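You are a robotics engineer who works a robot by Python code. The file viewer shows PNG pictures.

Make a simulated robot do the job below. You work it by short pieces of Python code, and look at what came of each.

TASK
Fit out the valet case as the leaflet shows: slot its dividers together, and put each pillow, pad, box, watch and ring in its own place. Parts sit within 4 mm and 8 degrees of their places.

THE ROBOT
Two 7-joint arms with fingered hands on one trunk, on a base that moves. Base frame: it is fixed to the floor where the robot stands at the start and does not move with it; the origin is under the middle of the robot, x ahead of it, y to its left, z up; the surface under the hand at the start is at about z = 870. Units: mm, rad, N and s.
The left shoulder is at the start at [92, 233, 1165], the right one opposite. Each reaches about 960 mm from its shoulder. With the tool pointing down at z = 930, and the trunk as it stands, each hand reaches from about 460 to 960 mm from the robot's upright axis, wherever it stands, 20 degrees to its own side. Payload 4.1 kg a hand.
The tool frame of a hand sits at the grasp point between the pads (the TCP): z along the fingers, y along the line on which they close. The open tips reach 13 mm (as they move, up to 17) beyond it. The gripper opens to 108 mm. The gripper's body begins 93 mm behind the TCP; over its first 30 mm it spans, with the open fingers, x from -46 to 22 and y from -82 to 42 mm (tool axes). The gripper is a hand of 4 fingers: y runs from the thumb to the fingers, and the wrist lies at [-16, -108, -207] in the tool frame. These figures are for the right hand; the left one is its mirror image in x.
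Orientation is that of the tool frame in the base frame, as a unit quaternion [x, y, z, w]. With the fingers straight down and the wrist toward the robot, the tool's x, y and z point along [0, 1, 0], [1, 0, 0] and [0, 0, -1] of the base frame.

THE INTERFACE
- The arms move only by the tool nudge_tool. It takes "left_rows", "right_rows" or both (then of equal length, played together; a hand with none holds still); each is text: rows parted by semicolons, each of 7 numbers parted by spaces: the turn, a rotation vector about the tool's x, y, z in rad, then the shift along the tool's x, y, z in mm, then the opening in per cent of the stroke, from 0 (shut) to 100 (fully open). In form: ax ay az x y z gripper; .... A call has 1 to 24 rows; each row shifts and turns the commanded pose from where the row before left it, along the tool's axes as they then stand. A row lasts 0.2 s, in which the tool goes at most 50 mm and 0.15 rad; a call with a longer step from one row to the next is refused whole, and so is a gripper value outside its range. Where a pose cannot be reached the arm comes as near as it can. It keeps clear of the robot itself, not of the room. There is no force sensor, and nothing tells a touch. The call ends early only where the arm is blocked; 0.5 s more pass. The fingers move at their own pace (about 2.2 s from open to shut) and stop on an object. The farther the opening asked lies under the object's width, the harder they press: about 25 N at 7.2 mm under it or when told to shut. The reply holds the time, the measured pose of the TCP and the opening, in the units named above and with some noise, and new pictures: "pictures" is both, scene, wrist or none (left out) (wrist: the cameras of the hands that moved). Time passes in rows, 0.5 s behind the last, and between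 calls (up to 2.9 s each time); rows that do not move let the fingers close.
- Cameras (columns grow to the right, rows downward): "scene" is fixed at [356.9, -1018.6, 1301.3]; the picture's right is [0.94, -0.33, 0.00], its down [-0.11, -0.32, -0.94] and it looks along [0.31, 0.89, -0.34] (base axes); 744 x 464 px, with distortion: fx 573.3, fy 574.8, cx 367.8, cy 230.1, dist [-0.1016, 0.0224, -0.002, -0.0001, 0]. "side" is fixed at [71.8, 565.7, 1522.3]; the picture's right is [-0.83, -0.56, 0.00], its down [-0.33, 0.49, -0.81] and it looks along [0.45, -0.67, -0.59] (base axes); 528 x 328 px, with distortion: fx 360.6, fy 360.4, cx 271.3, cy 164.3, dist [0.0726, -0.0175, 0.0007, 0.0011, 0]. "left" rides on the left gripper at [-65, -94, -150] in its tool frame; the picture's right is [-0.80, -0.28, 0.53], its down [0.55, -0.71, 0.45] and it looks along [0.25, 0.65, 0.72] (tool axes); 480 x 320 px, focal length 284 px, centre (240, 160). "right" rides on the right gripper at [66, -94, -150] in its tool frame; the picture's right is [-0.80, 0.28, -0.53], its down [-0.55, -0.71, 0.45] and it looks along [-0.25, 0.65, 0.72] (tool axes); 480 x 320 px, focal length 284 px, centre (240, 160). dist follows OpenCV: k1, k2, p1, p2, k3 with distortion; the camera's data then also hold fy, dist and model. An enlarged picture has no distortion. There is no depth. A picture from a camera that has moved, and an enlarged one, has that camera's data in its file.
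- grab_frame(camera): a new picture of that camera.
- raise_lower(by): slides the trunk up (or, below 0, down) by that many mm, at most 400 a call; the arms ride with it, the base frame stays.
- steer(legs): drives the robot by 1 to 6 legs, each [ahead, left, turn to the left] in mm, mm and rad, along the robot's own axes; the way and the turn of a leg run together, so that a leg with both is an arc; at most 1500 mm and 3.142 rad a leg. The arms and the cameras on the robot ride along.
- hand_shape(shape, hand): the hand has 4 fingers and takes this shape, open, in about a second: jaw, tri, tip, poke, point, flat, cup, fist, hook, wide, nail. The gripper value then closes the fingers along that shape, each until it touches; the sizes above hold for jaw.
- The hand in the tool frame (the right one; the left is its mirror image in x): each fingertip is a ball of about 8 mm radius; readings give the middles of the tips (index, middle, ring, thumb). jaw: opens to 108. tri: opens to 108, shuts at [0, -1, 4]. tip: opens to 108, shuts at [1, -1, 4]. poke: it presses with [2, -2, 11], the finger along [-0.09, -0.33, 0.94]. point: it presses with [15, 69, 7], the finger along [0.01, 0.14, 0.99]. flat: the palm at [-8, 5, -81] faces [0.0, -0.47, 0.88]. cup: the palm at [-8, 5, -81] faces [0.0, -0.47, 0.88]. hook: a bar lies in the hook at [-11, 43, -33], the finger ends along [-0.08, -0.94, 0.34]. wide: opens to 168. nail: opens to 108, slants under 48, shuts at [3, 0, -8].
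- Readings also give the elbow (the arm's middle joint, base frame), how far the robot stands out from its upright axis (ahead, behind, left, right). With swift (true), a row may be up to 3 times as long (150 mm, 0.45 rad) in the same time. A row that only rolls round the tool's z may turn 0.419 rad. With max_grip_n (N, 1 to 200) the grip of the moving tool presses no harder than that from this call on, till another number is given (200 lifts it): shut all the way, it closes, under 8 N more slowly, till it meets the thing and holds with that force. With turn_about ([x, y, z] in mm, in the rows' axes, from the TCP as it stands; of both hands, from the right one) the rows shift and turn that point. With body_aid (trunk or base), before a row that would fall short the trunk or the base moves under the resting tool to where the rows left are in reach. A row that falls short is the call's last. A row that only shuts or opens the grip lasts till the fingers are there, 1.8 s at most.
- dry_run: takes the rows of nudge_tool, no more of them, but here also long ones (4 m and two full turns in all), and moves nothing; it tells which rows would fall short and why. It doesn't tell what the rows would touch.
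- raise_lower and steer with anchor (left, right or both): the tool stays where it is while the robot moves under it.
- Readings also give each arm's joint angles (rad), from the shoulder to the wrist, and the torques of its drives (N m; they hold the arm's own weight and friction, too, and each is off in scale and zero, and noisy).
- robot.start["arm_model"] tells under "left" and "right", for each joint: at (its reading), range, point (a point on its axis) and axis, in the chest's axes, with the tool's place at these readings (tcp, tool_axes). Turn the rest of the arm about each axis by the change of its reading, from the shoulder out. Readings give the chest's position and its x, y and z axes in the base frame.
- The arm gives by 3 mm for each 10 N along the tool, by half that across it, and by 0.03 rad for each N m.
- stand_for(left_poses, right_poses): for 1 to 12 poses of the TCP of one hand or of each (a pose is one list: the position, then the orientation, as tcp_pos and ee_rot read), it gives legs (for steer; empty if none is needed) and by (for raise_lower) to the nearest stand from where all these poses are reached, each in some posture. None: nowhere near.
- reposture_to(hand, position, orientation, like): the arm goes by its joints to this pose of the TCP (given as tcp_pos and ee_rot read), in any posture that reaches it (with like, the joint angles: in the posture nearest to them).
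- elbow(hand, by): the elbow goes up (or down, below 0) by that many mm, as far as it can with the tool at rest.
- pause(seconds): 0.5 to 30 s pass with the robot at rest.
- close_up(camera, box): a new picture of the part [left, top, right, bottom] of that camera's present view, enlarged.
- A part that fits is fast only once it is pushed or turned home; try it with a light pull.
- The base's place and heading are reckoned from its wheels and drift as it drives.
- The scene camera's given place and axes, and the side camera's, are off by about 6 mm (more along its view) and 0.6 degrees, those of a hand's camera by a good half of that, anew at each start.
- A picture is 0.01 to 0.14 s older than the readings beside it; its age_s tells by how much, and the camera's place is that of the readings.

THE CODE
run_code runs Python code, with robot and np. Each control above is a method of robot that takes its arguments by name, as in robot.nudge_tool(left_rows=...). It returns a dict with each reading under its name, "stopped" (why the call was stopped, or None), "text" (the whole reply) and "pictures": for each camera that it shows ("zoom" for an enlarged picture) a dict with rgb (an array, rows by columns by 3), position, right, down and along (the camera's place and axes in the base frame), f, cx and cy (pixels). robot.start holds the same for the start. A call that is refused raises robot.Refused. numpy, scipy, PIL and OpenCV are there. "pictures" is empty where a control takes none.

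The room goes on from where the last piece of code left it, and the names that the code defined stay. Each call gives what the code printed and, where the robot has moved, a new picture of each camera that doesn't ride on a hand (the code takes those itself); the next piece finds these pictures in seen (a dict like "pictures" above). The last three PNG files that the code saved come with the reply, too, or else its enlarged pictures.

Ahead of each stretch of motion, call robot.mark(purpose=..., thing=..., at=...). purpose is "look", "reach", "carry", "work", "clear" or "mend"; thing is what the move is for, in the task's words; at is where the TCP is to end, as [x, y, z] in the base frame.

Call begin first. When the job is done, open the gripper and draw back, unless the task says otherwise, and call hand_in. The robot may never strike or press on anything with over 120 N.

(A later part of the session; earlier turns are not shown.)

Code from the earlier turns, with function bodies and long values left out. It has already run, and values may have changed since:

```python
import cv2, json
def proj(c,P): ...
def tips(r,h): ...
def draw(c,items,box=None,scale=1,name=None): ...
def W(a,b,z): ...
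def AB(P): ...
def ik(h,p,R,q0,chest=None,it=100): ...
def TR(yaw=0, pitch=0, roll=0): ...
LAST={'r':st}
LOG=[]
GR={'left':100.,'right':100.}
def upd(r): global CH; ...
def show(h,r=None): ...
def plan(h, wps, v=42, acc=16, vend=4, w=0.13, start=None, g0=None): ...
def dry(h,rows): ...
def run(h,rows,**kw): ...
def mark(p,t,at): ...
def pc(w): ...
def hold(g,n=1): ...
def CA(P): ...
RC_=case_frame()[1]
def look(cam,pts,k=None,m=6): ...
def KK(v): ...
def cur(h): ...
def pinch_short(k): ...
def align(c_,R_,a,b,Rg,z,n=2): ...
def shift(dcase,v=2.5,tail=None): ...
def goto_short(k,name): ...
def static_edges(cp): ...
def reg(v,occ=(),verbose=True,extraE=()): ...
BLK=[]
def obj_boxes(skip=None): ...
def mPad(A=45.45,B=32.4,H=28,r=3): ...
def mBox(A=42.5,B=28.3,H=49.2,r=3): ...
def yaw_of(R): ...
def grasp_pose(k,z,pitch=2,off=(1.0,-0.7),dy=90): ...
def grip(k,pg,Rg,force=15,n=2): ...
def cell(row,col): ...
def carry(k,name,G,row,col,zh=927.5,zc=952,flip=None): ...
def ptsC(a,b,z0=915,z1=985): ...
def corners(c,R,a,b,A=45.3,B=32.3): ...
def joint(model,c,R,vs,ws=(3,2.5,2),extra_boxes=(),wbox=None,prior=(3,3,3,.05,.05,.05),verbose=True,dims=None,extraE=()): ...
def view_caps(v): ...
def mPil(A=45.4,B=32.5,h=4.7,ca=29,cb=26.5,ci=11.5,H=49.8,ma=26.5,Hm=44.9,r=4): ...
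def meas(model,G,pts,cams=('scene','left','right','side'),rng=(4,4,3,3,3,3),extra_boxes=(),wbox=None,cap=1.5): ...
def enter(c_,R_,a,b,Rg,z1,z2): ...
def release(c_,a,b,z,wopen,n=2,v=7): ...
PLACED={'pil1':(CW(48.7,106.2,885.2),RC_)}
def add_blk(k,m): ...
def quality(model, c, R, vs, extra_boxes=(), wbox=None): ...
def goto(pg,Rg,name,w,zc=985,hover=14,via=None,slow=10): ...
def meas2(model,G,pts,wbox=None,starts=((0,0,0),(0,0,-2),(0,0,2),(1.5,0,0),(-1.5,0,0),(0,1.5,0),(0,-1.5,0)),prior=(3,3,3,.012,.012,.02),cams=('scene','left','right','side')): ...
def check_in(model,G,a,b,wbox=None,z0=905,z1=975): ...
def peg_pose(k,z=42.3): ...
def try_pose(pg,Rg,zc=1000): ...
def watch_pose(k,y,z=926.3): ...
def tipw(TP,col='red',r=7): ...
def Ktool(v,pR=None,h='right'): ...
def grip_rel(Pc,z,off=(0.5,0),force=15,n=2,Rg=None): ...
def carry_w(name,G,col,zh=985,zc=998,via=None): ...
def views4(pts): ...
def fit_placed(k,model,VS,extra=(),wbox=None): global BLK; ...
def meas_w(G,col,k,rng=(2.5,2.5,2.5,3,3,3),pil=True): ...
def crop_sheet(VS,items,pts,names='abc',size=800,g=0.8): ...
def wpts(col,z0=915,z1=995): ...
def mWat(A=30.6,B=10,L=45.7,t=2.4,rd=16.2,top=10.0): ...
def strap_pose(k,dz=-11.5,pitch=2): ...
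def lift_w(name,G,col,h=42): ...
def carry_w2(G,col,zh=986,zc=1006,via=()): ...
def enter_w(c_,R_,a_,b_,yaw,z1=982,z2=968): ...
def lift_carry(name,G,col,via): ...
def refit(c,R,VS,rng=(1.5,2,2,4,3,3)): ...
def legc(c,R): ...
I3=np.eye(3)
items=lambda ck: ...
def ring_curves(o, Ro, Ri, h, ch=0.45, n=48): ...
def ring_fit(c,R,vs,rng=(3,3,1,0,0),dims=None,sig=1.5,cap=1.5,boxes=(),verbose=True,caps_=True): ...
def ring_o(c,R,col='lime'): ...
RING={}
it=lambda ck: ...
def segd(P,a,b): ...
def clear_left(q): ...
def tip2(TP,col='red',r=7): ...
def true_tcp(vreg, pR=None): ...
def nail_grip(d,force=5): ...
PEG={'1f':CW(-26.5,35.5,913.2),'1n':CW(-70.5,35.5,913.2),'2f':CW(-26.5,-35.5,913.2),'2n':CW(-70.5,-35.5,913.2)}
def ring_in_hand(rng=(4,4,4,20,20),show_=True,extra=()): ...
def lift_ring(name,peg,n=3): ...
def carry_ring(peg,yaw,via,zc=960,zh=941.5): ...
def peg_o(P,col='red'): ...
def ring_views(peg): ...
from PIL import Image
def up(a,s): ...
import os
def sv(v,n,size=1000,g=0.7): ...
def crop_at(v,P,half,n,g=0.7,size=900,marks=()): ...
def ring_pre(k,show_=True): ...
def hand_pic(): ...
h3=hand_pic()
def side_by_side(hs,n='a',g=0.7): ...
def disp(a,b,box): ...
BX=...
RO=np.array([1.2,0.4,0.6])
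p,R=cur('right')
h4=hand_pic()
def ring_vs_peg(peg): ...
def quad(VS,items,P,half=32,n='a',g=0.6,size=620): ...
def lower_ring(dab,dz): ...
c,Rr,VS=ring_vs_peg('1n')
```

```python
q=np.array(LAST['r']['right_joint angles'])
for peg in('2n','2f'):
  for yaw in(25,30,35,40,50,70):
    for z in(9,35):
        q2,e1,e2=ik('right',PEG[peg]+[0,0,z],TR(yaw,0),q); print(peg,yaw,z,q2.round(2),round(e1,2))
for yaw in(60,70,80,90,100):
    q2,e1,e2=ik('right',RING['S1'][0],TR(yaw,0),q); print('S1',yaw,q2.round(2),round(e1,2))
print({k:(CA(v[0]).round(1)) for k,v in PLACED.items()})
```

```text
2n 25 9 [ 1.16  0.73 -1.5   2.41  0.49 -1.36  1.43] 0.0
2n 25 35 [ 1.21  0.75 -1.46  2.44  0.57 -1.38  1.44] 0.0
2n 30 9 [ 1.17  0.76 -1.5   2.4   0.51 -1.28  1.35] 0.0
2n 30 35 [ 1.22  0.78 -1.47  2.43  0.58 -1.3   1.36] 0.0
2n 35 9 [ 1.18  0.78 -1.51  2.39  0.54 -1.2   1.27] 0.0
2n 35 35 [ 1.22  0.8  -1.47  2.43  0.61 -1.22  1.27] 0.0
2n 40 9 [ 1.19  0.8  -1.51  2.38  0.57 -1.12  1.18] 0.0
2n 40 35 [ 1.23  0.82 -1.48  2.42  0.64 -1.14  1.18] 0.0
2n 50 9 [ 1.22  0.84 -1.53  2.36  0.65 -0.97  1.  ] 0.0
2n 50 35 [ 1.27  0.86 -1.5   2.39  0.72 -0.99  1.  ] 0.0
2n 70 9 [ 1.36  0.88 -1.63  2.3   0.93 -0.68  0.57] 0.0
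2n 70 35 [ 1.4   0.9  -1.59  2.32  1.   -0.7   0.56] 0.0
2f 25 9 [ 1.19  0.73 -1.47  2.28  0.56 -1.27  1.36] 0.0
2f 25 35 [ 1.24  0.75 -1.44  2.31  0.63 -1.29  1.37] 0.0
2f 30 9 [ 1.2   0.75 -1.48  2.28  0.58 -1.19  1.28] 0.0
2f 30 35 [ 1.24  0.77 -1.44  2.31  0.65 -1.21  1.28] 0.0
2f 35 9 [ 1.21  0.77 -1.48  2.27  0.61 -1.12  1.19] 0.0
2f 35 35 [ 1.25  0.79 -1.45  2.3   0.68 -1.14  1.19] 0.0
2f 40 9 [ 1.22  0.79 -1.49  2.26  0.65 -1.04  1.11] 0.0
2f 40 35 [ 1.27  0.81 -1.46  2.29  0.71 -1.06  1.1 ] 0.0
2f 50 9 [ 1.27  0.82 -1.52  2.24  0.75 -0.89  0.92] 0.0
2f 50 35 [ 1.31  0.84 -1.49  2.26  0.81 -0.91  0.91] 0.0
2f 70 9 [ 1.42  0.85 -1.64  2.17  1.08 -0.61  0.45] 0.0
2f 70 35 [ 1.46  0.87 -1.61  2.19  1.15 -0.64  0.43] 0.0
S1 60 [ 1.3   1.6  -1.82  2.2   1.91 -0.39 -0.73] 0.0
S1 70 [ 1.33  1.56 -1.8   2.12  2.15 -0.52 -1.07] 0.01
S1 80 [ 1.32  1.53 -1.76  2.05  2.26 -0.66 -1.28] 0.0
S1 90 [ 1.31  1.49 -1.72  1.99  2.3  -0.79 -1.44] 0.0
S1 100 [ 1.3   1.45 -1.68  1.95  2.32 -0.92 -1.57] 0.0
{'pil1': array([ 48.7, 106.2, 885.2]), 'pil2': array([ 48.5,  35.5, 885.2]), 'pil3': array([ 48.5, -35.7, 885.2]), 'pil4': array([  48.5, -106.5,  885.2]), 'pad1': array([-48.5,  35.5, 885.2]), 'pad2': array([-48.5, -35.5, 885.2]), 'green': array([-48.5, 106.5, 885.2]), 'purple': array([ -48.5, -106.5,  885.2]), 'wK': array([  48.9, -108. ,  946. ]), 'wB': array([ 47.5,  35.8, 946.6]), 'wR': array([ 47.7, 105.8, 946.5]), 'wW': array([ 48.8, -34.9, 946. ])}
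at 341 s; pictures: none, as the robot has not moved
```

```python
def joint_path(PPp,RRp,h='right'):
    q=np.array(LAST['r'][h+'_joint angles']); Q=[]
    for P_,R__ in zip(PPp,RRp): q,e,_=ik(h,P_,R__,q); Q.append(q)
    Q=np.array(Q); print('max joint step',np.abs(np.diff(Q,axis=0)).max(0).round(2),'q6',Q[:,5].round(2).tolist(),'q4max',Q[:,3].max().round(2)); return Q
p,R=cur('right'); Rg=TR(90,0)
ph=np.r_[(RING['S1'][0]-Rg@RO)[:2],897]
wps=[dict(p=np.r_[p[:2],964],R=R,g=pc(35),r=18,v=20),dict(p=W(455,-200,962),R=TR(88,0),r=50),dict(p=np.r_[ph[:2],925],R=Rg,r=40),dict(p=ph,v=16)]
rows,PPp,RRp=plan('right',wps,v=44,acc=14,g0=pc(35))
print(len(rows),dry('right',rows)['text'][:30]); print(np.array([AB(x) for x in PPp]).round(0).tolist()); Q=joint_path(PPp,RRp)
mark('clear','gold ring',np.r_[p[:2],964])
r=run('right',hold(pc(35),2)); print(r['right_fingertips'])
VS,_=ring_views('1n'); c,Rr=ring_fit(PEG['1n']+[0,0,1],I3,VS,rng=(2,2,4,10,10),cap=3)
quad(VS,ring_o(c,Rr)+peg_o(PEG['1n']),PEG['1n']+[0,0,10],half=40)
```

```text
18 every row is in reach
right fi
[[463.0, 14.0, 923.0], [463.0, 14.0, 935.0], [463.0, 13.0, 954.0], [463.0, 2.0, 963.0], [462.0, -23.0, 964.0], [461.0, -55.0, 963.0], [459.0, -86.0, 963.0], [458.0, -118.0, 963.0], [457.0, -149.0, 962.0], [455.0, -180.0, 961.0], [451.0, -215.0, 958.0], [444.0, -256.0, 952.0], [436.0, -297.0, 945.0], [429.0, -336.0, 938.0], [423.0, -369.0, 932.0], [418.0, -392.0, 927.0], [415.0, -406.0, 919.0], [415.0, -410.0, 905.0], [415.0, -410.0, 897.0]]
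max joint step [0.07 0.11 0.05 0.05 0.3  0.14 0.39] q6 [-1.22, -1.23, -1.24, -1.19, -1.08, -0.94, -0.8, -0.67, -0.59, -0.61, -0.67, -0.72, -0.76, -0.82, -0.86, -0.89, -0.9, -0.89, -0.88] q4max 2.4
right t 342.3 ab [461.9  13.4 922. ] ypr [39.76 -0.38  0.35] w 34.7 q [ 1.24  0.6  -1.51  2.31  0.57 -1.23  1.27] elb [ 444. -351. 1136.] stop None
[[0.4, 25.5, -7.1], [-9.2, -4.1, -50.1], [-27.1, -8.2, -60.0], [-0.8, -25.9, -9.3]]
ring ab [463.33  12.78 912.98] case [-69.31  33.34 912.98] normal [-0.069  0.092  0.993] x [ 1.18 -1.63 -1.25 -4.57 -4.75] score 0.55 [43, 64, 64, 67]
at 342 s; pictures: scene, side, a.png
```

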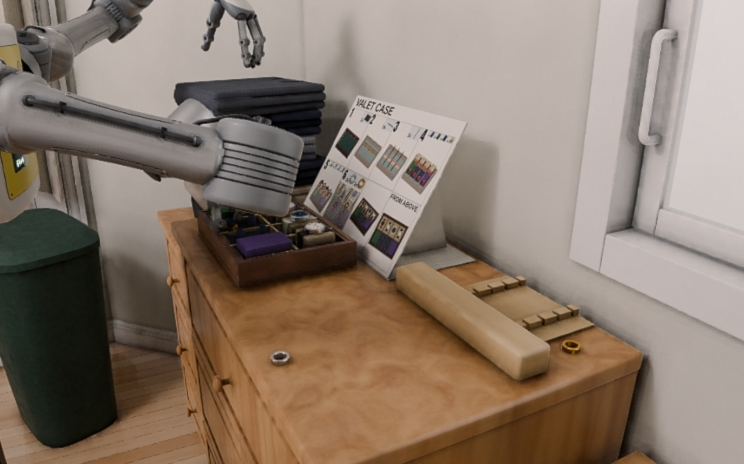

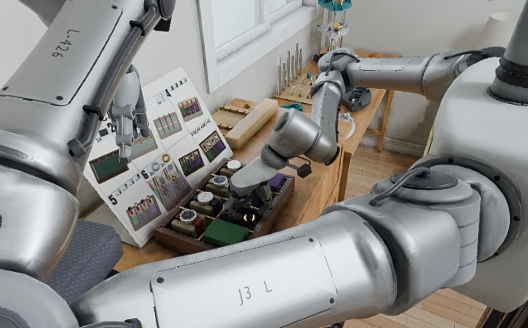

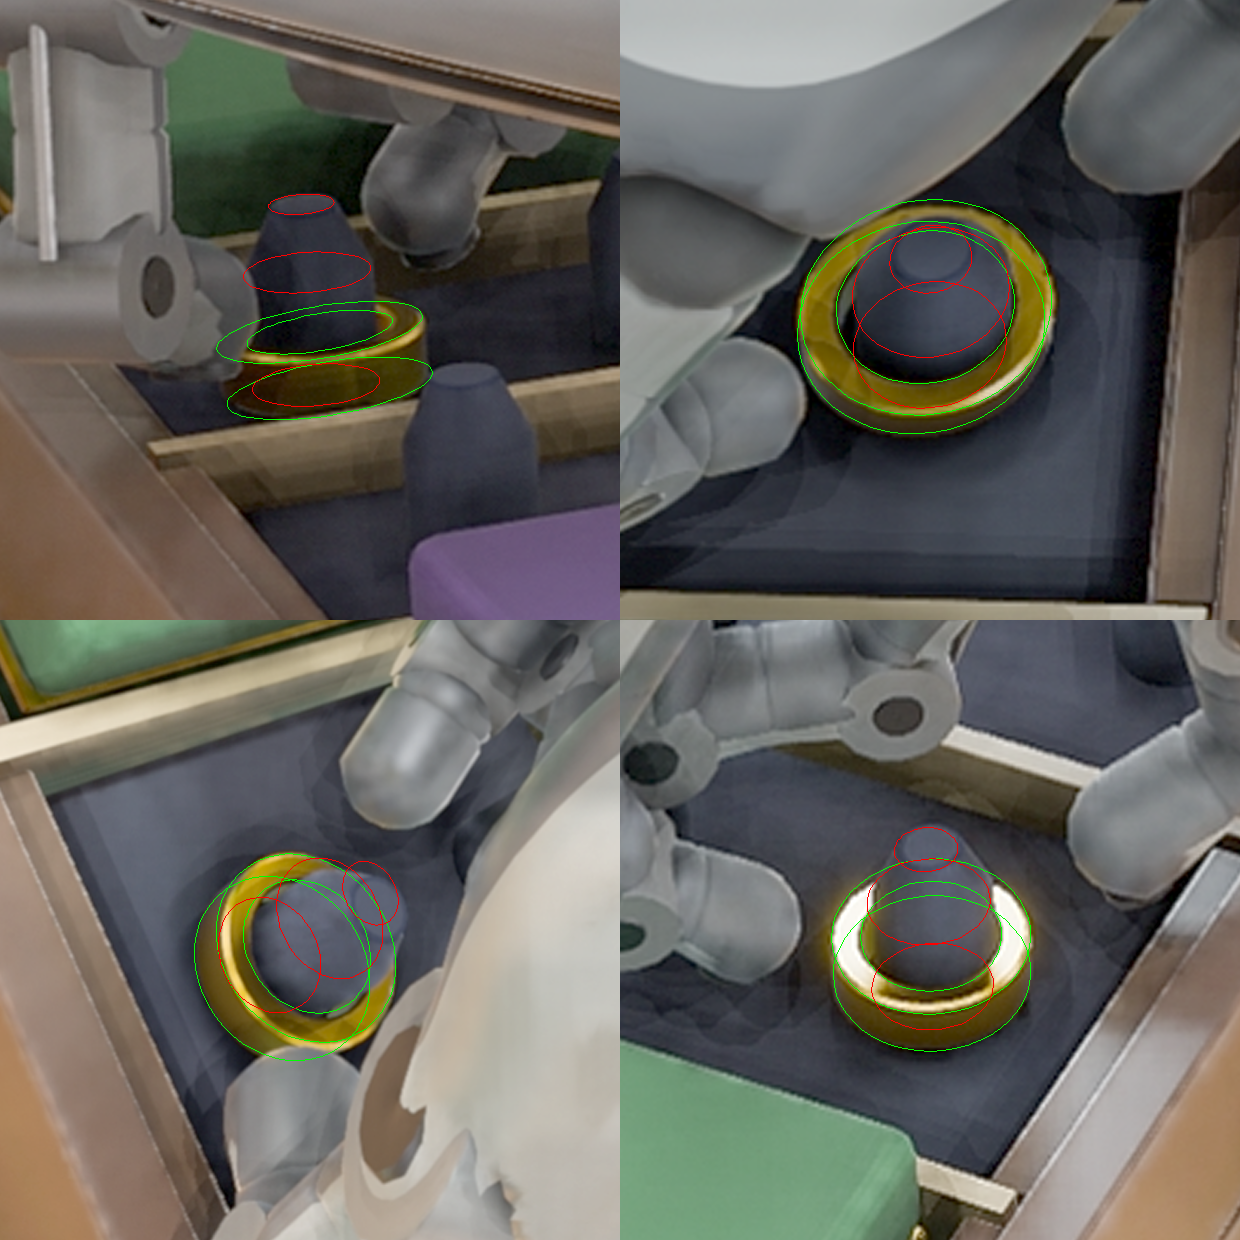

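```python
mark('reach','silver ring',np.r_[ph[:2],871])
r=run('right',rows); print(r['right_fingertips'])
cS1,vS1=ring_pre('S1')
```

```text
right t 347.0 ab [ 416.  -411.1  893.6] ypr [90.08  0.32 -0.37] w 34.8 q [ 1.16  1.53 -1.48  2.04  2.23 -0.87 -1.35] elb [ 235. -587. 1276.] stop None
[[0.4, 25.5, -7.1], [-9.2, -4.1, -50.1], [-27.1, -8.2, -60.0], [-0.8, -25.9, -9.3]]
ring ab [ 413.4  -412.02  872.11] case [-124.29 -390.83  872.11] normal [ 0. -0.  1.] x [ 0.41 -2.61  0.01  0.    0.  ] score 0.42 [109]
ring in tool [ 3.1  -1.92 22.15] tool z tilt [ 0.0061  0.0062 -1.    ] ring-TCP horiz in tool [ 2.94 -1.8  -0.03] mid [-0.2 -0.2 -8.2]
at 347 s; pictures: scene, side, a.png
```

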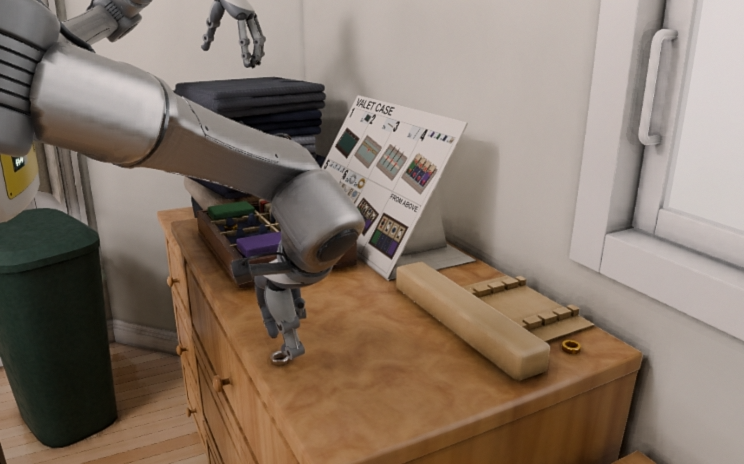

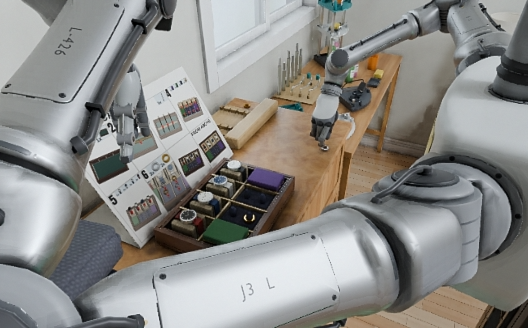

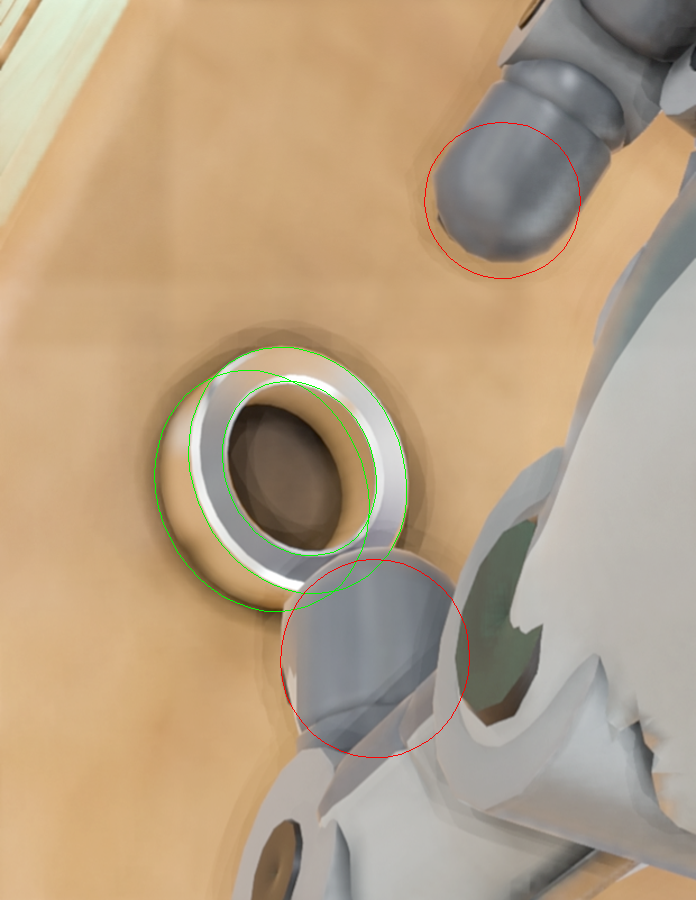

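```python
g=robot.grab_frame(camera='right'); print([k for k in g.keys()][:8], g.get('right_tcp_pos'), LAST['r']['chest position'], LOG[-2]['chest position'])
p,R=cur('right'); TP=tips(LAST['r'],'right'); c0=RING['S1'][0]
pts=[c0+[x,y,z] for x in(-45,45) for y in(-45,45) for z in(-5,55)]
VS=[look('scene',pts),look('side',pts)]
cc,_=ring_fit(c0,I3,VS,rng=(4,4,0.01,0,0),cap=3)
quad(VS,ring_o(cc,I3)+tip2(TP,r=7.5),c0+[0,0,20],half=40,size=800,g=0.8)
```

```text
['stopped', 'text', 'taken', 'pictures'] None [3.6, 0.2, 1214.4] [4.3, 2.2, 1213.5]
ring ab [ 414.43 -410.13  872.09] case [-123.24 -388.96  872.09] normal [-0.  0.  1.] x [ 1.15 -0.6  -0.01 -0.   -0.  ] score 0.40 [92, 84]
at 347 s; pictures: a.png
```

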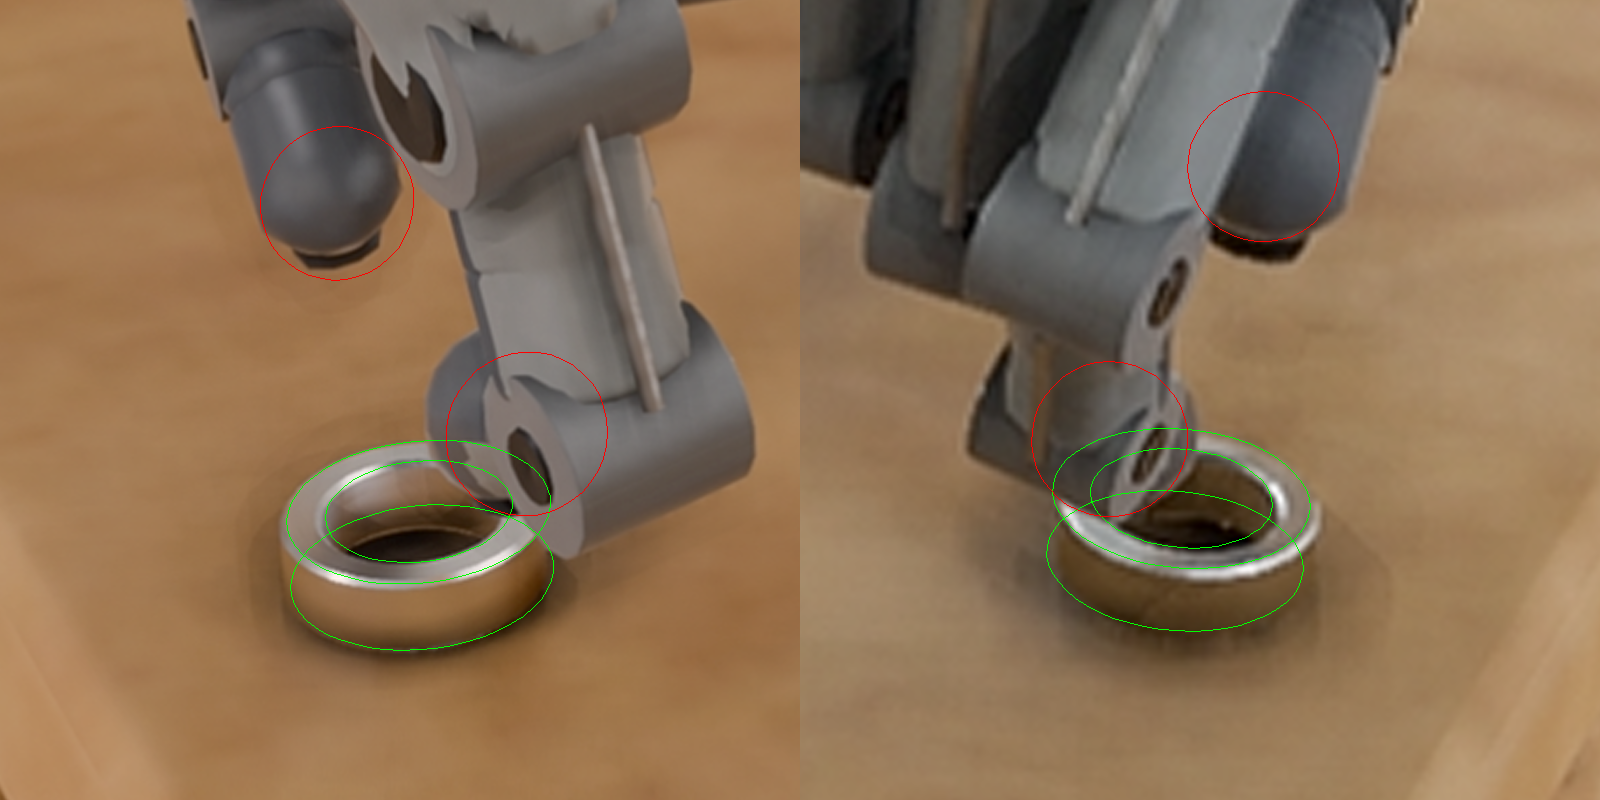

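```python
r=nail_grip([0.4,-0.5,26.0],force=5)
h1=hand_pic()
p,R=cur('right'); mark('carry','silver ring',PEG['2n']+[0,0,8])
r=run('right',np.array([np.r_[0,0,0,R.T@np.array([0,0,6.5]),0]]*2),max_grip_n=2.5); print(r['right_fingertips'])
h2=hand_pic()
print({k:disp(h1,h2,bx).tolist() for k,bx in BX.items()})
side_by_side([h1,h2,h3])
p,R=cur('right'); c,Rr=ring_fit(p+R@RO,R@np.diag([1,-1,-1.]),[h2],rng=(3,3,0.5,14,14),cap=3,verbose=False); print('in tool',(R.T@(c-p)).round(2),(R.T@Rr[:,2]).round(3))
VS=[look('scene',[p+[x,y,z] for x in(-45,45) for y in(-45,45) for z in(-25,35)]),look('side',[p+[x,y,z] for x in(-45,45) for y in(-45,45) for z in(-25,35)])]
quad(VS,[],p,half=35,size=700,g=0.8,n='b')
```

```text
right t 349.2 ab [ 415.1 -409.4  871.5] ypr [89.96  0.43 -0.38] w 23.8 q [ 1.18  1.51 -1.54  2.02  2.24 -0.83 -1.38] elb [ 244. -584. 1265.] stop None
aim [ 415.9 -410.7  868.3] [[2.1, 20.3, -7.7], [-9.2, -4.1, -50.1], [-27.1, -8.2, -60.0], [1.4, -18.8, -8.9]]
right t 350.0 ab [ 414.2 -411.4  881.3] ypr [90.08  0.33 -0.25] w 23.9 q [ 1.19  1.52 -1.53  2.03  2.24 -0.85 -1.37] elb [ 237. -588. 1269.] stop None
[[2.1, 20.3, -7.7], [-9.0, -3.4, -57.9], [-26.8, -6.9, -65.8], [0.8, -18.4, -9.6]]
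{'ringL': [-2.35, 1.31, 0.84], 'ringR': [-1.13, 1.04, 0.49], 'index': [-0.51, 2.16, 0.75], 'thumb': [0.31, -1.51, 0.89], 'palm': [-0.03, -1.85, 0.96]}
in tool [2.74 2.28 1.06] [-0.068 -0.125 -0.99 ]
at 350 s; pictures: scene, side, a.png, b.png
```

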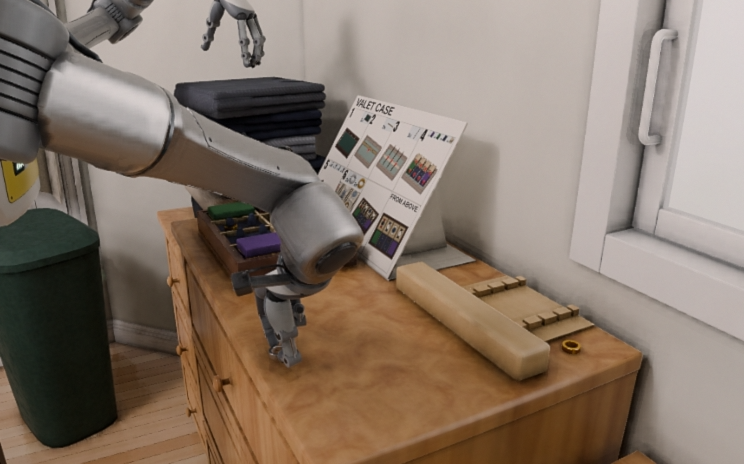

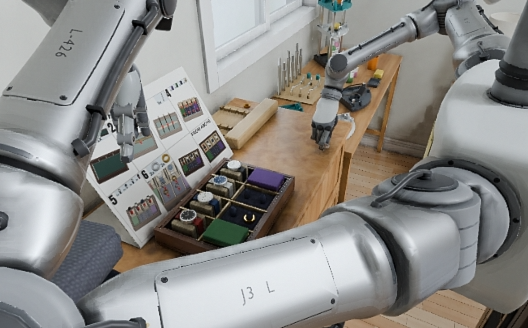

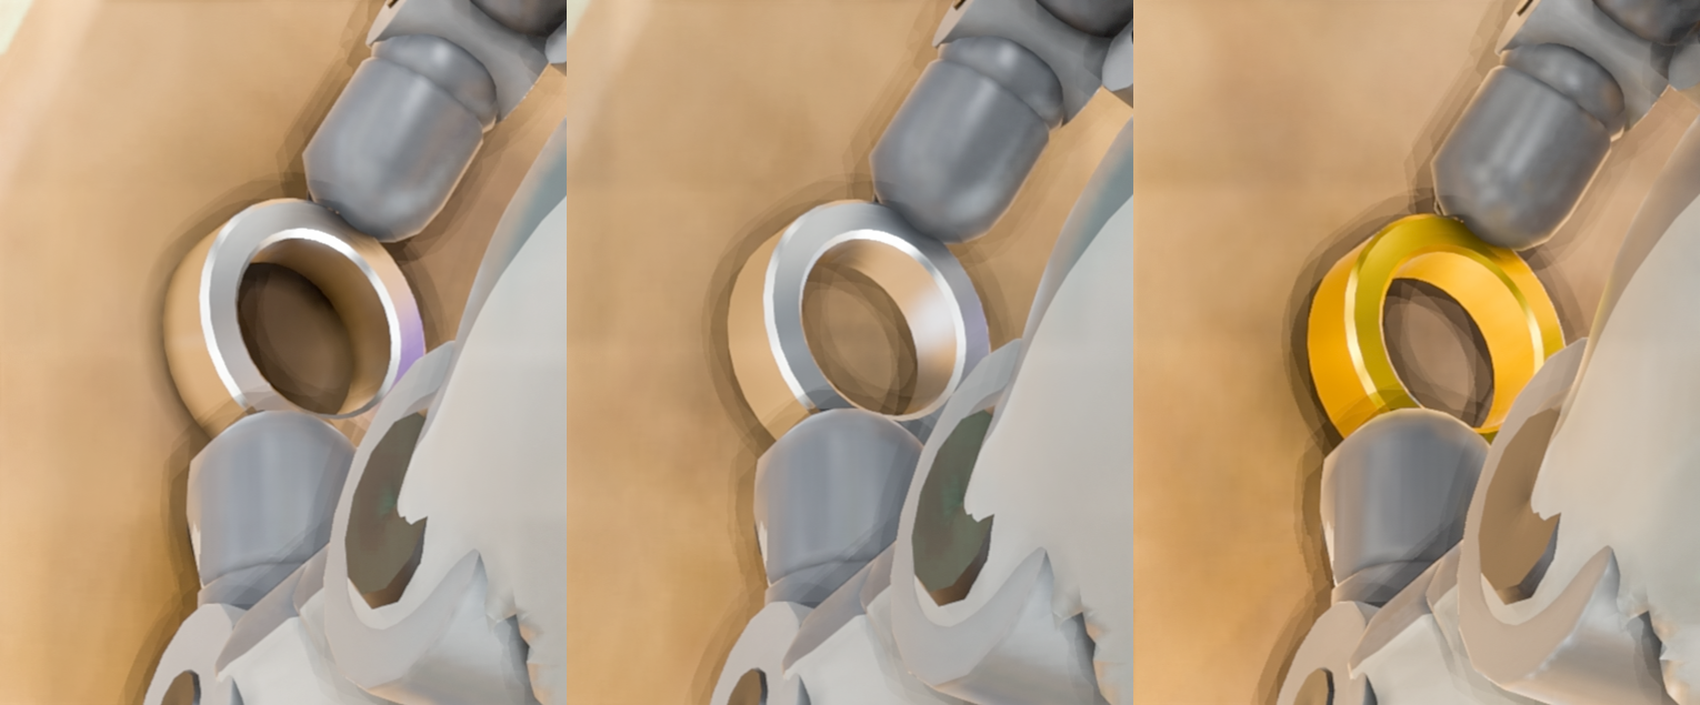

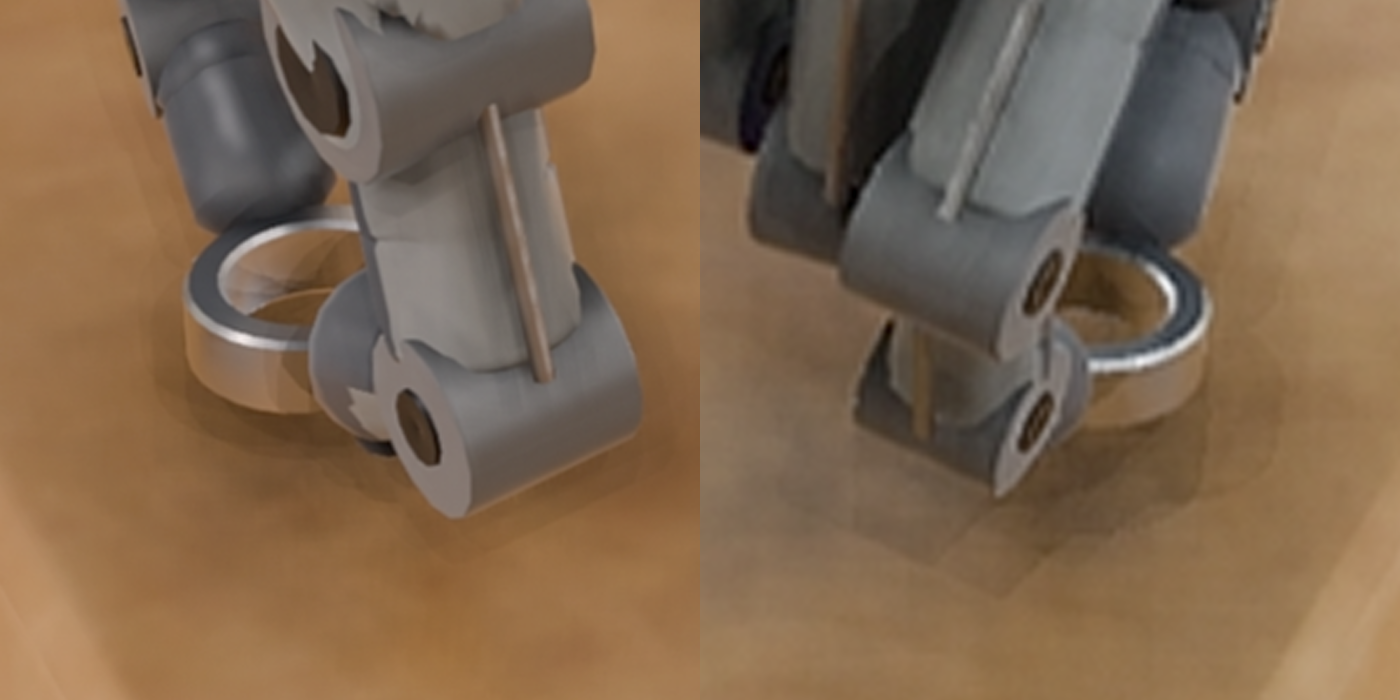

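```python
RO=np.array([2.2,1.0,0.4])
p,R=cur('right')
ok=carry_ring('2n',36,[dict(p=p+[0,0,14],R=R,r=10),dict(p=W(455,-265,950),R=TR(84,0),r=40),dict(p=W(462,-130,950),R=TR(52,0),r=30)],zc=950,zh=942.5)
h4=hand_pic()
print({k:disp(h2,h4,bx).tolist() for k,bx in BX.items()})
if LAST['r']['right_grip_width']>15:
    c,Rr,VS=ring_vs_peg('2n')
    quad(VS,ring_o(c,Rr)+peg_o(PEG['2n']),PEG['2n']+[0,0,22])
```

```text
15 every row is in reach

256 [[415.0, -411.0, 881.0], [415.0, -410.0, 893.0], [420.0, -390.0, 903.0], [429.0, -360.0, 914.0], [437.0, -330.0, 926.0], [446.0, -299.0, 937.0], [452.0, -268.0, 946.0], [456.0, -237.0, 950.0], [458.0, -206.0, 950.0], [460.0, -175.0, 950.0], [461.0, -144.0, 950.0], [462.0, -113.0, 950.0], [463.0, -86.0, 950.0], [463.0, -68.0, 950.0], [463.0, -61.0, 949.0], [463.0, -58.0, 943.0]]
right t 354.2 ab [464.9 -58.3 943.6] ypr [36.27 -0.17 -0.19] w 0.0 q [ 1.25  0.81 -1.5   2.43  0.6  -1.2   1.27] elb [ 421. -419. 1165.] stop None
[[2.9, 7.2, -7.3], [-8.5, -3.5, -54.6], [-26.9, -6.8, -65.4], [2.7, -4.9, -8.3]]
{'ringL': [-0.68, 150.47, 0.15], 'ringR': [-12.73, 20.19, 0.13], 'index': [-10.06, 4.97, 0.12], 'thumb': [14.36, 10.18, 0.09], 'palm': [3.19, 2.46, 0.17]}
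at 354 s; pictures: scene, side, 3346_zoom.png, 3347_zoom.png, 3348_zoom.png
```

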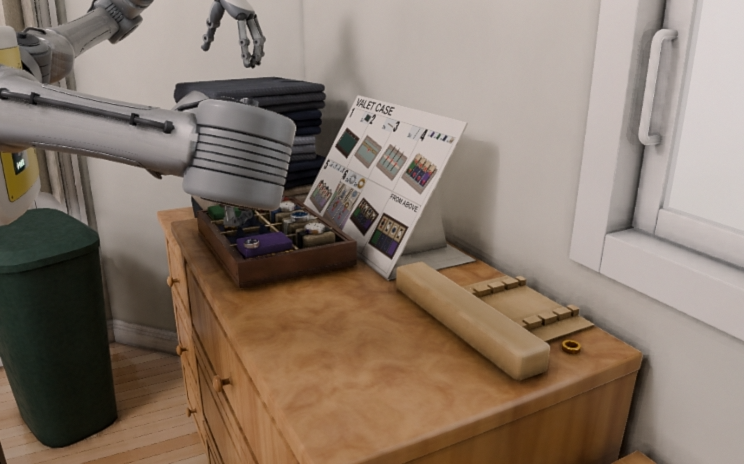

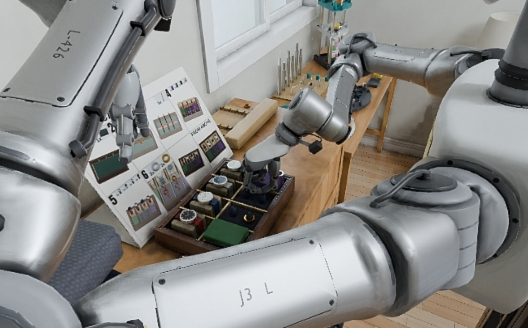

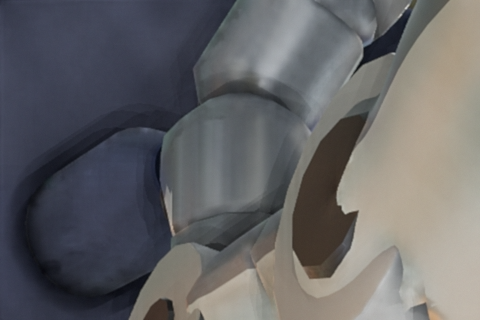

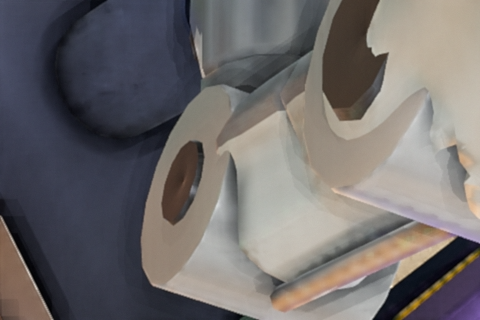

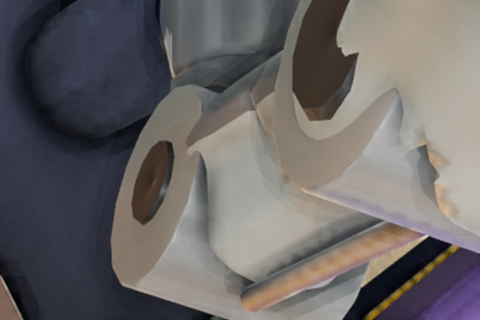

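```python
Pb=PLACED['purple'][0]; pts=[np.r_[Pb[:2],0]+[x,y,z] for x in(-55,55) for y in(-55,55) for z in(915,965)]
VS=views4(pts)
for v in VS:
    if v['cam'] in('left','right'):
        try: reg(v,[],verbose=False)
        except Exception as e: print(v['cam'],e)
quad(VS,[],np.r_[Pb[:2],938]+RC_@np.array([-10,10,0]),half=65,size=700)
print(robot.start['text'][:1500] if 'text' in robot.start else '')
```

```text
t: 0.0
left_tcp_pos: [664.0, 120.9, 1195.2]
left_ee_rot: [0.707, 0.707, 0.0, -0.001]
left_grip_width: 107.5
left_shape: jaw
left_fingertips: [[-9.3, 60.9, 3.9], [10.3, 60.9, 4.2], [28.0, 62.2, 0.5], [7.6, -60.9, 2.1]]
left_joint angles: [1.621, 0.935, -0.955, 1.894, 1.274, -1.698, 1.246]
left_joint torques: [21.73, 8.09, 8.21, -0.51, -1.42, 0.42, -0.22]
left_elbow: [412.4, 417.2, 1258.9]
right_tcp_pos: [498.5, -355.7, 1204.6]
right_ee_rot: [0.707, 0.708, 0.001, -0.001]
right_grip_width: 107.7
right_shape: jaw
right_fingertips: [[9.2, 61.4, 4.4], [-9.6, 62.6, 4.2], [-27.9, 61.4, 0.2], [-6.6, -60.7, 2.2]]
right_joint angles: [1.07, 1.534, -0.246, 1.892, -1.597, 1.73, -2.515]
right_joint torques: [20.95, 16.56, 6.57, -1.57, 0.35, -0.6, 0.18]
right_elbow: [220.9, -589.1, 1224.1]
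trunk travel left (down, up): [-650.0, 290.0]
robot x, y, heading: [-0.8, 2.1, -0.004]
stands out: [745.0, 289.0, 491.0, 666.0]
chest position: [5.0, -0.9, 1141.8]
chest axes: [[1.0, 0.0, -0.0039], [0.0, 1.0, 0.001], [0.0039, -0.001, 1.0]]
at 354 s; pictures: a.png
```

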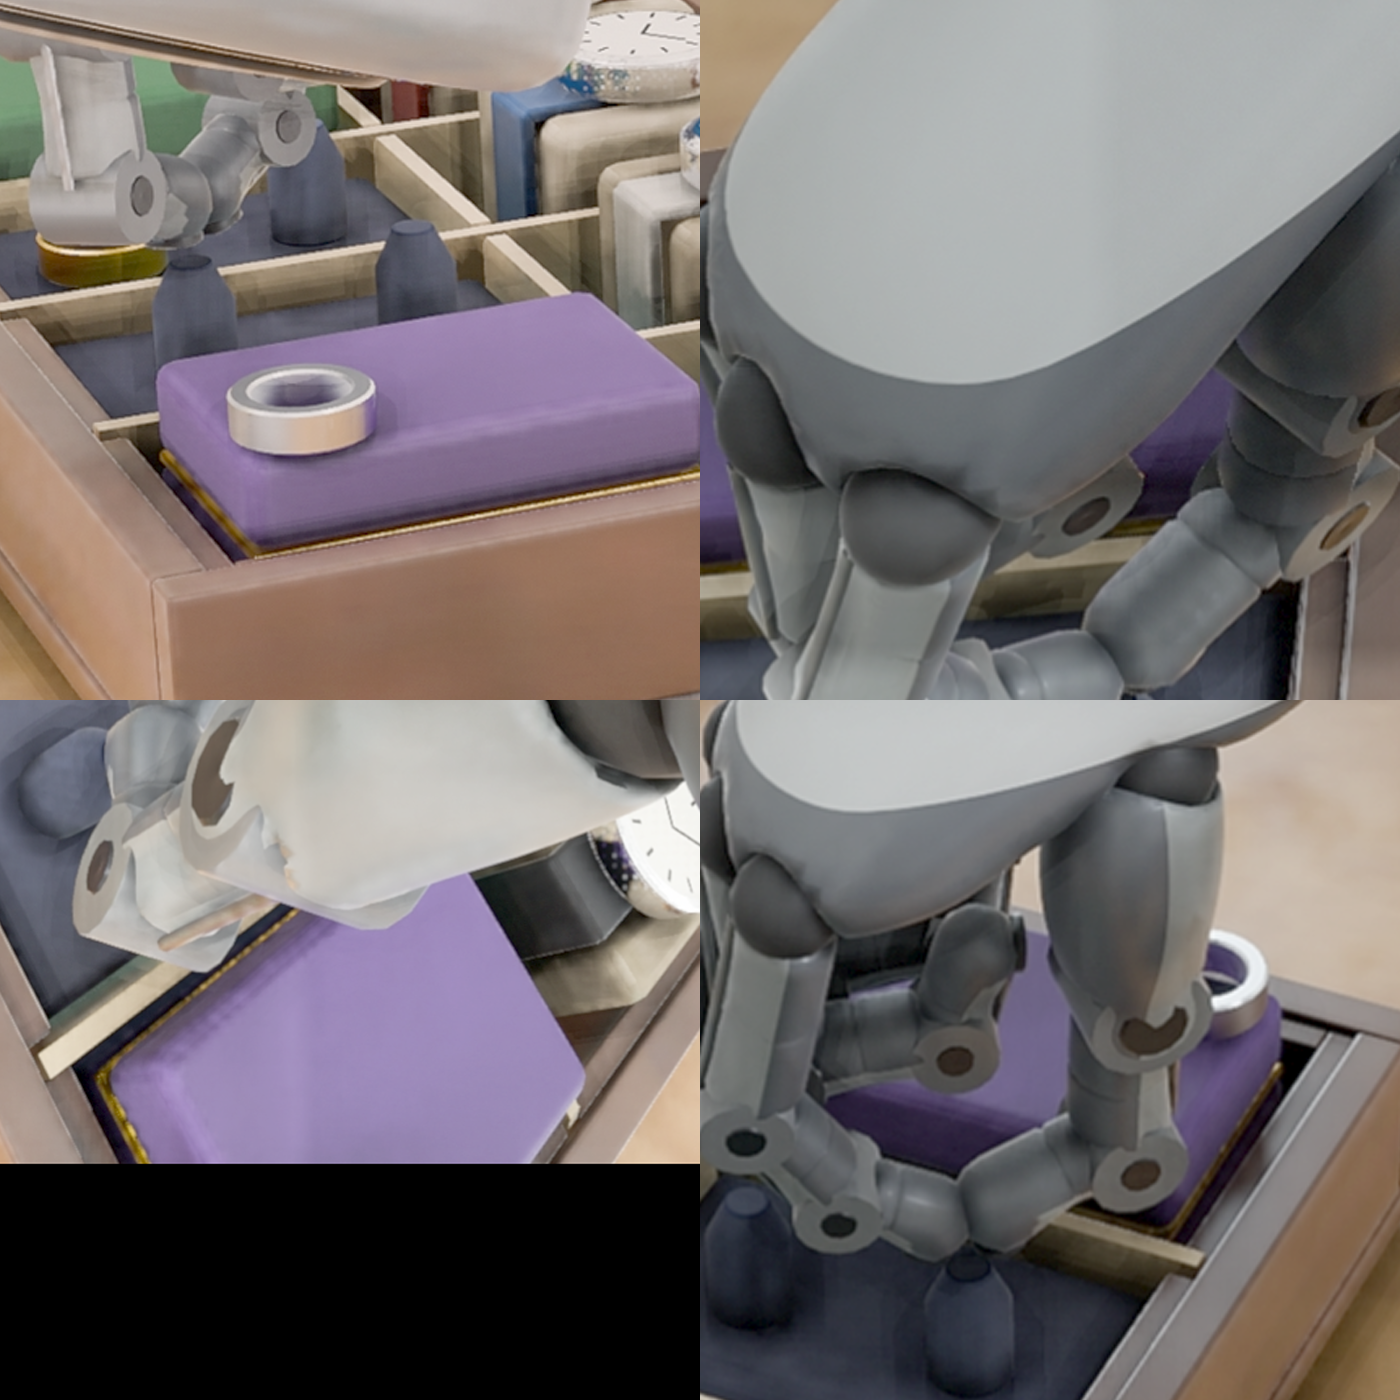

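```python
BLK_save=list(BLK)
c0=W(460,-140,934.4)
cS1,_=ring_fit(c0,I3,[VS[0],VS[3]],rng=(12,12,1,0,0),cap=3)
RING['S1']=(cS1,I3)
quad([VS[0],VS[3]],ring_o(cS1,I3),cS1,half=35,size=700)
print(mBox if not callable(mBox) else '')
q=np.array(LAST['r']['right_joint angles'])
for yaw in(36,45,55,65,75,90):
    for P_ in(cS1+[0,0,45],cS1+[0,0,12],PEG['2n']+[0,0,20]):
        q2,e1,e2=ik('right',P_,TR(yaw,0),q); print(yaw,q2.round(2),round(e1,2))
# stored tri / tip readings at small openings
for L_ in LOG:
    if L_.get('right_shape') in('tri','tip') and 12<L_['right_grip_width']<42: print(L_['t'],L_['right_shape'],L_['right_grip_width'],L_['right_fingertips'])
```

```text
ring ab [ 457.9  -146.93  935.4 ] case [ -76.64 -126.28  935.4 ] normal [ 0. -0.  1.] x [-1.08 -7.16  1.    0.    0.  ] score 0.39 [96]

36 [ 1.75  1.11 -2.06  2.49  0.48 -0.72  1.51] 0.02
36 [ 1.29  1.1  -1.61  2.49  0.59 -0.96  1.21] 0.03
36 [ 1.22  0.8  -1.51  2.41  0.58 -1.19  1.27] 0.0
45 [ 1.49  1.16 -1.72  2.49  0.74 -0.76  1.07] 0.03
45 [ 1.22  1.12 -1.5   2.47  0.72 -0.89  0.95] 0.0
45 [ 1.25  0.83 -1.52  2.39  0.64 -1.05  1.11] 0.02
55 [ 1.35  1.17 -1.52  2.47  0.97 -0.77  0.71] 0.02
55 [ 1.29  1.14 -1.55  2.44  0.86 -0.75  0.73] 0.01
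55 [ 1.29  0.86 -1.54  2.36  0.74 -0.9   0.91] 0.02
65 [ 1.44  1.18 -1.59  2.43  1.17 -0.65  0.44] 0.0
65 [ 1.38  1.15 -1.63  2.4   1.05 -0.62  0.47] 0.0
65 [ 1.35  0.88 -1.58  2.33  0.88 -0.75  0.69] 0.0
75 [ 1.55  1.16 -1.65  2.38  1.43 -0.57  0.11] 0.0
75 [ 1.5   1.13 -1.71  2.36  1.31 -0.52  0.15] 0.0
75 [ 1.44  0.89 -1.65  2.29  1.07 -0.62  0.44] 0.0
90 [ 1.6   1.12 -1.63  2.28  1.87 -0.62 -0.44] 0.01
90 [ 1.59  1.08 -1.73  2.27  1.8  -0.54 -0.44] 0.0
90 [ 1.61  0.85 -1.76  2.22  1.51 -0.47 -0.07] 0.0
72.7 tip 13.5 [[0.4, 14.4, 4.6], [-9.4, -6.4, -53.0], [-27.2, -8.1, -60.1], [-0.7, -14.4, 2.6]]
77.7 tip 13.4 [[0.4, 14.4, 4.6], [-8.9, -4.2, -50.8], [-27.2, -8.1, -60.1], [-0.7, -14.4, 2.6]]
156.2 tri 27.6 [[8.9, 21.2, 3.9], [-8.7, 21.1, 3.8], [-27.2, -7.0, -60.2], [-1.3, -22.5, 2.9]]
167.8 tri 26.8 [[8.0, 21.1, 4.0], [-9.0, 21.0, 3.6], [-26.6, -7.9, -60.2], [-1.4, -21.3, 2.8]]
172.4 tri 27.6 [[9.1, 21.9, 3.5], [-8.5, 21.6, 3.9], [-26.6, -7.9, -60.2], [-1.8, -22.0, 2.5]]
184.7 tri 27.5 [[9.4, 21.1, 3.7], [-9.6, 21.4, 3.7], [-27.0, -6.9, -59.5], [-1.1, -20.8, 2.6]]
224.0 tri 33.4 [[9.0, 21.8, 4.1], [-9.7, 23.3, 4.3], [-26.1, -7.9, -62.2], [-2.4, -24.8, 3.4]]
228.5 tri 30.3 [[9.2, 21.1, 3.2], [-9.8, 21.9, 3.4], [-26.8, -3.9, -70.9], [-1.6, -23.8, 2.9]]
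230.2 tri 30.6 [[9.2, 21.1, 3.2], [-9.8, 21.9, 3.4], [-26.8, -3.9, -70.9], [-1.6, -23.8, 2.9]]
239.0 tri 32.3 [[9.3, 23.3, 3.6], [-9.7, 23.8, 4.0], [-26.0, -7.9, -63.0], [-1.7, -23.5, 2.7]]
at 354 s; pictures: a.png
```

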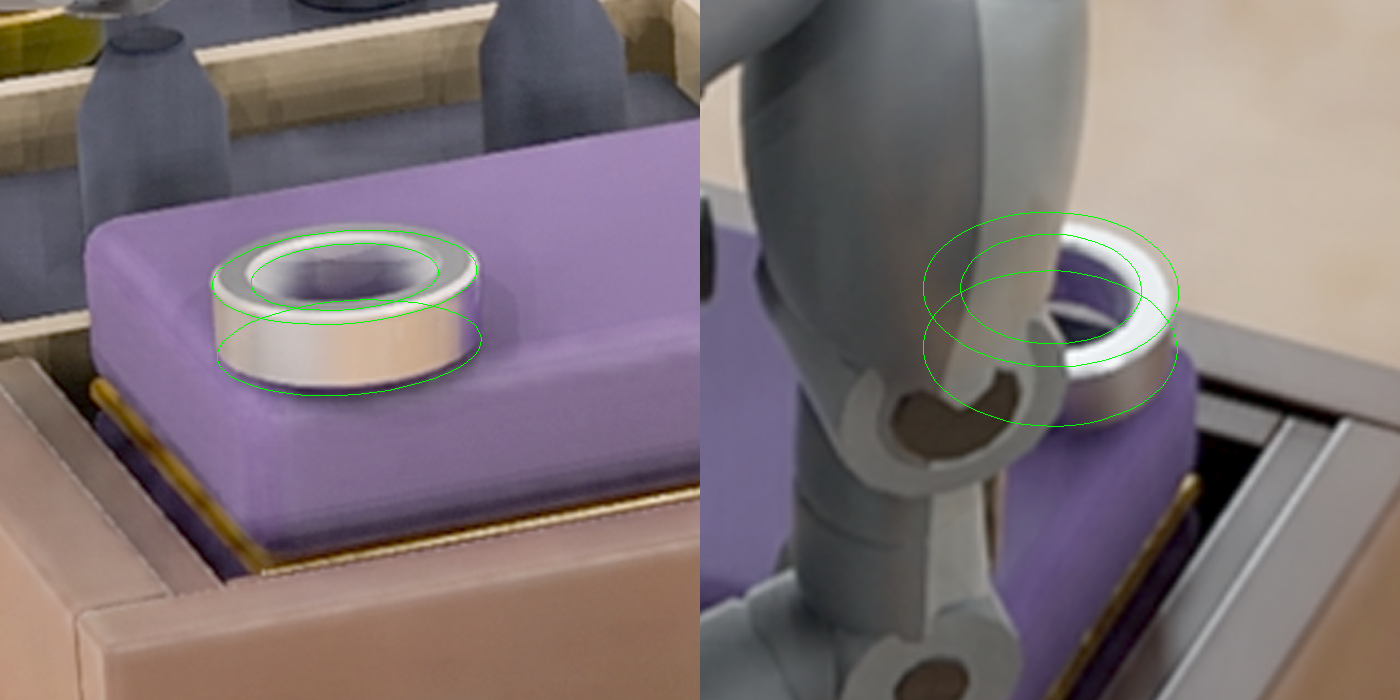

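```python
cS1=W(458,-144.5,934.4); RING['S1']=(cS1,I3)
for pit in(2,-2): print(pit,(TR(68,pit)@np.array([0,-20,0]))[2])
pit=2 if (TR(68,2)@np.array([0,-20,0]))[2]<0 else -2
PIT=np.sign(pit)
Rg=TR(68,pit); ROt=np.array([0,-0.5,11.0])   # ring bottom centre in the tool frame, tri
pg=cS1-Rg@ROt
p,R=cur('right')
wps=[dict(p=p+[0,0,16],R=R,g=100,r=12),dict(p=np.r_[pg[:2],970],R=Rg)]
wps[0]['g']=pc(40)
rows,PPp,RRp=plan('right',wps,v=30,acc=14)
d=dry('right',rows)['text']; print(len(rows),d[:30]); print(np.array([AB(x) for x in PPp]).round(0).tolist()); Q=joint_path(PPp,RRp)
if d.startswith('every'):
    mark('mend','silver ring',pg)
    r=run('right',rows)
    r=upd(robot.hand_shape(shape='tri',hand='right')); GR['right']=100; show('right'); print(r['right_fingertips'])
    p,R=cur('right')
    rows=np.array([np.r_[0,0,0,R.T@np.array([0,0,-1.2]),pc(34)]]*7)
    r=run('right',rows,max_grip_n=200); print(r['right_fingertips'])
    p,R=cur('right'); TP=tips(LAST['r'],'right')
    pts=[cS1+[x,y,z] for x in(-45,45) for y in(-45,45) for z in(-15,45)]
    VS=views4(pts)
    for v in VS:
        if v['cam'] in('left','right'): reg(v,[],verbose=False)
    c,_=ring_fit(cS1,I3,VS,rng=(5,5,1,0,0),cap=3); print('in tool',(R.T@(c-p)).round(2))
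    quad(VS,ring_o(c,I3)+[('ball',TP[i],7.2,'red') for i in(0,1,3)],cS1+[0,0,12],half=42,size=700)
```

```text
2 -0.6979899340500193
-2 0.6979899340500193
7 every row is in reach
right fi
[[464.0, -59.0, 943.0], [464.0, -60.0, 955.0], [463.0, -73.0, 961.0], [462.0, -92.0, 963.0], [460.0, -111.0, 966.0], [459.0, -128.0, 968.0], [458.0, -139.0, 969.0], [458.0, -144.0, 970.0]]
max joint step [0.04 0.09 0.04 0.01 0.13 0.14 0.2 ] q6 [-1.19, -1.19, -1.09, -0.95, -0.81, -0.69, -0.62, -0.59] q4max 2.45
right t 356.7 ab [ 456.8 -144.5  969.4] ypr [67.79  2.53  0.08] w 39.4 q [ 1.42  1.18 -1.63  2.43  1.12 -0.57  0.4 ] elb [ 356. -510. 1272.] stop None
right t 357.6 ab [ 456.8 -144.5  969.4] ypr [67.79  2.53  0.08] w 100.6 q [ 1.42  1.18 -1.63  2.43  1.12 -0.57  0.4 ] elb [ 356. -510. 1272.] stop None
[[8.2, 60.9, 4.5], [-9.9, 53.3, 3.6], [-27.4, -7.3, -59.7], [-6.9, -58.6, 2.8]]
right t 359.6 ab [ 455.7 -144.3  959.8] ypr [67.79  2.63  0.21] w 33.8 q [ 1.4   1.17 -1.63  2.42  1.09 -0.57  0.4 ] elb [ 356. -510. 1264.] stop None
[[9.1, 22.8, 4.3], [-8.6, 22.4, 3.6], [-27.4, -7.3, -59.7], [-0.9, -22.5, 3.0]]
ring ab [ 458.16 -146.67  934.69] case [ -76.38 -126.03  934.69] normal [0. 0. 1.] x [ 0.47 -2.12  0.29 -0.    0.  ] score 0.54 [54, 8, 64, 49]
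in tool [-3.1  -2.12 25.31]
at 360 s; pictures: scene, side, a.png
```

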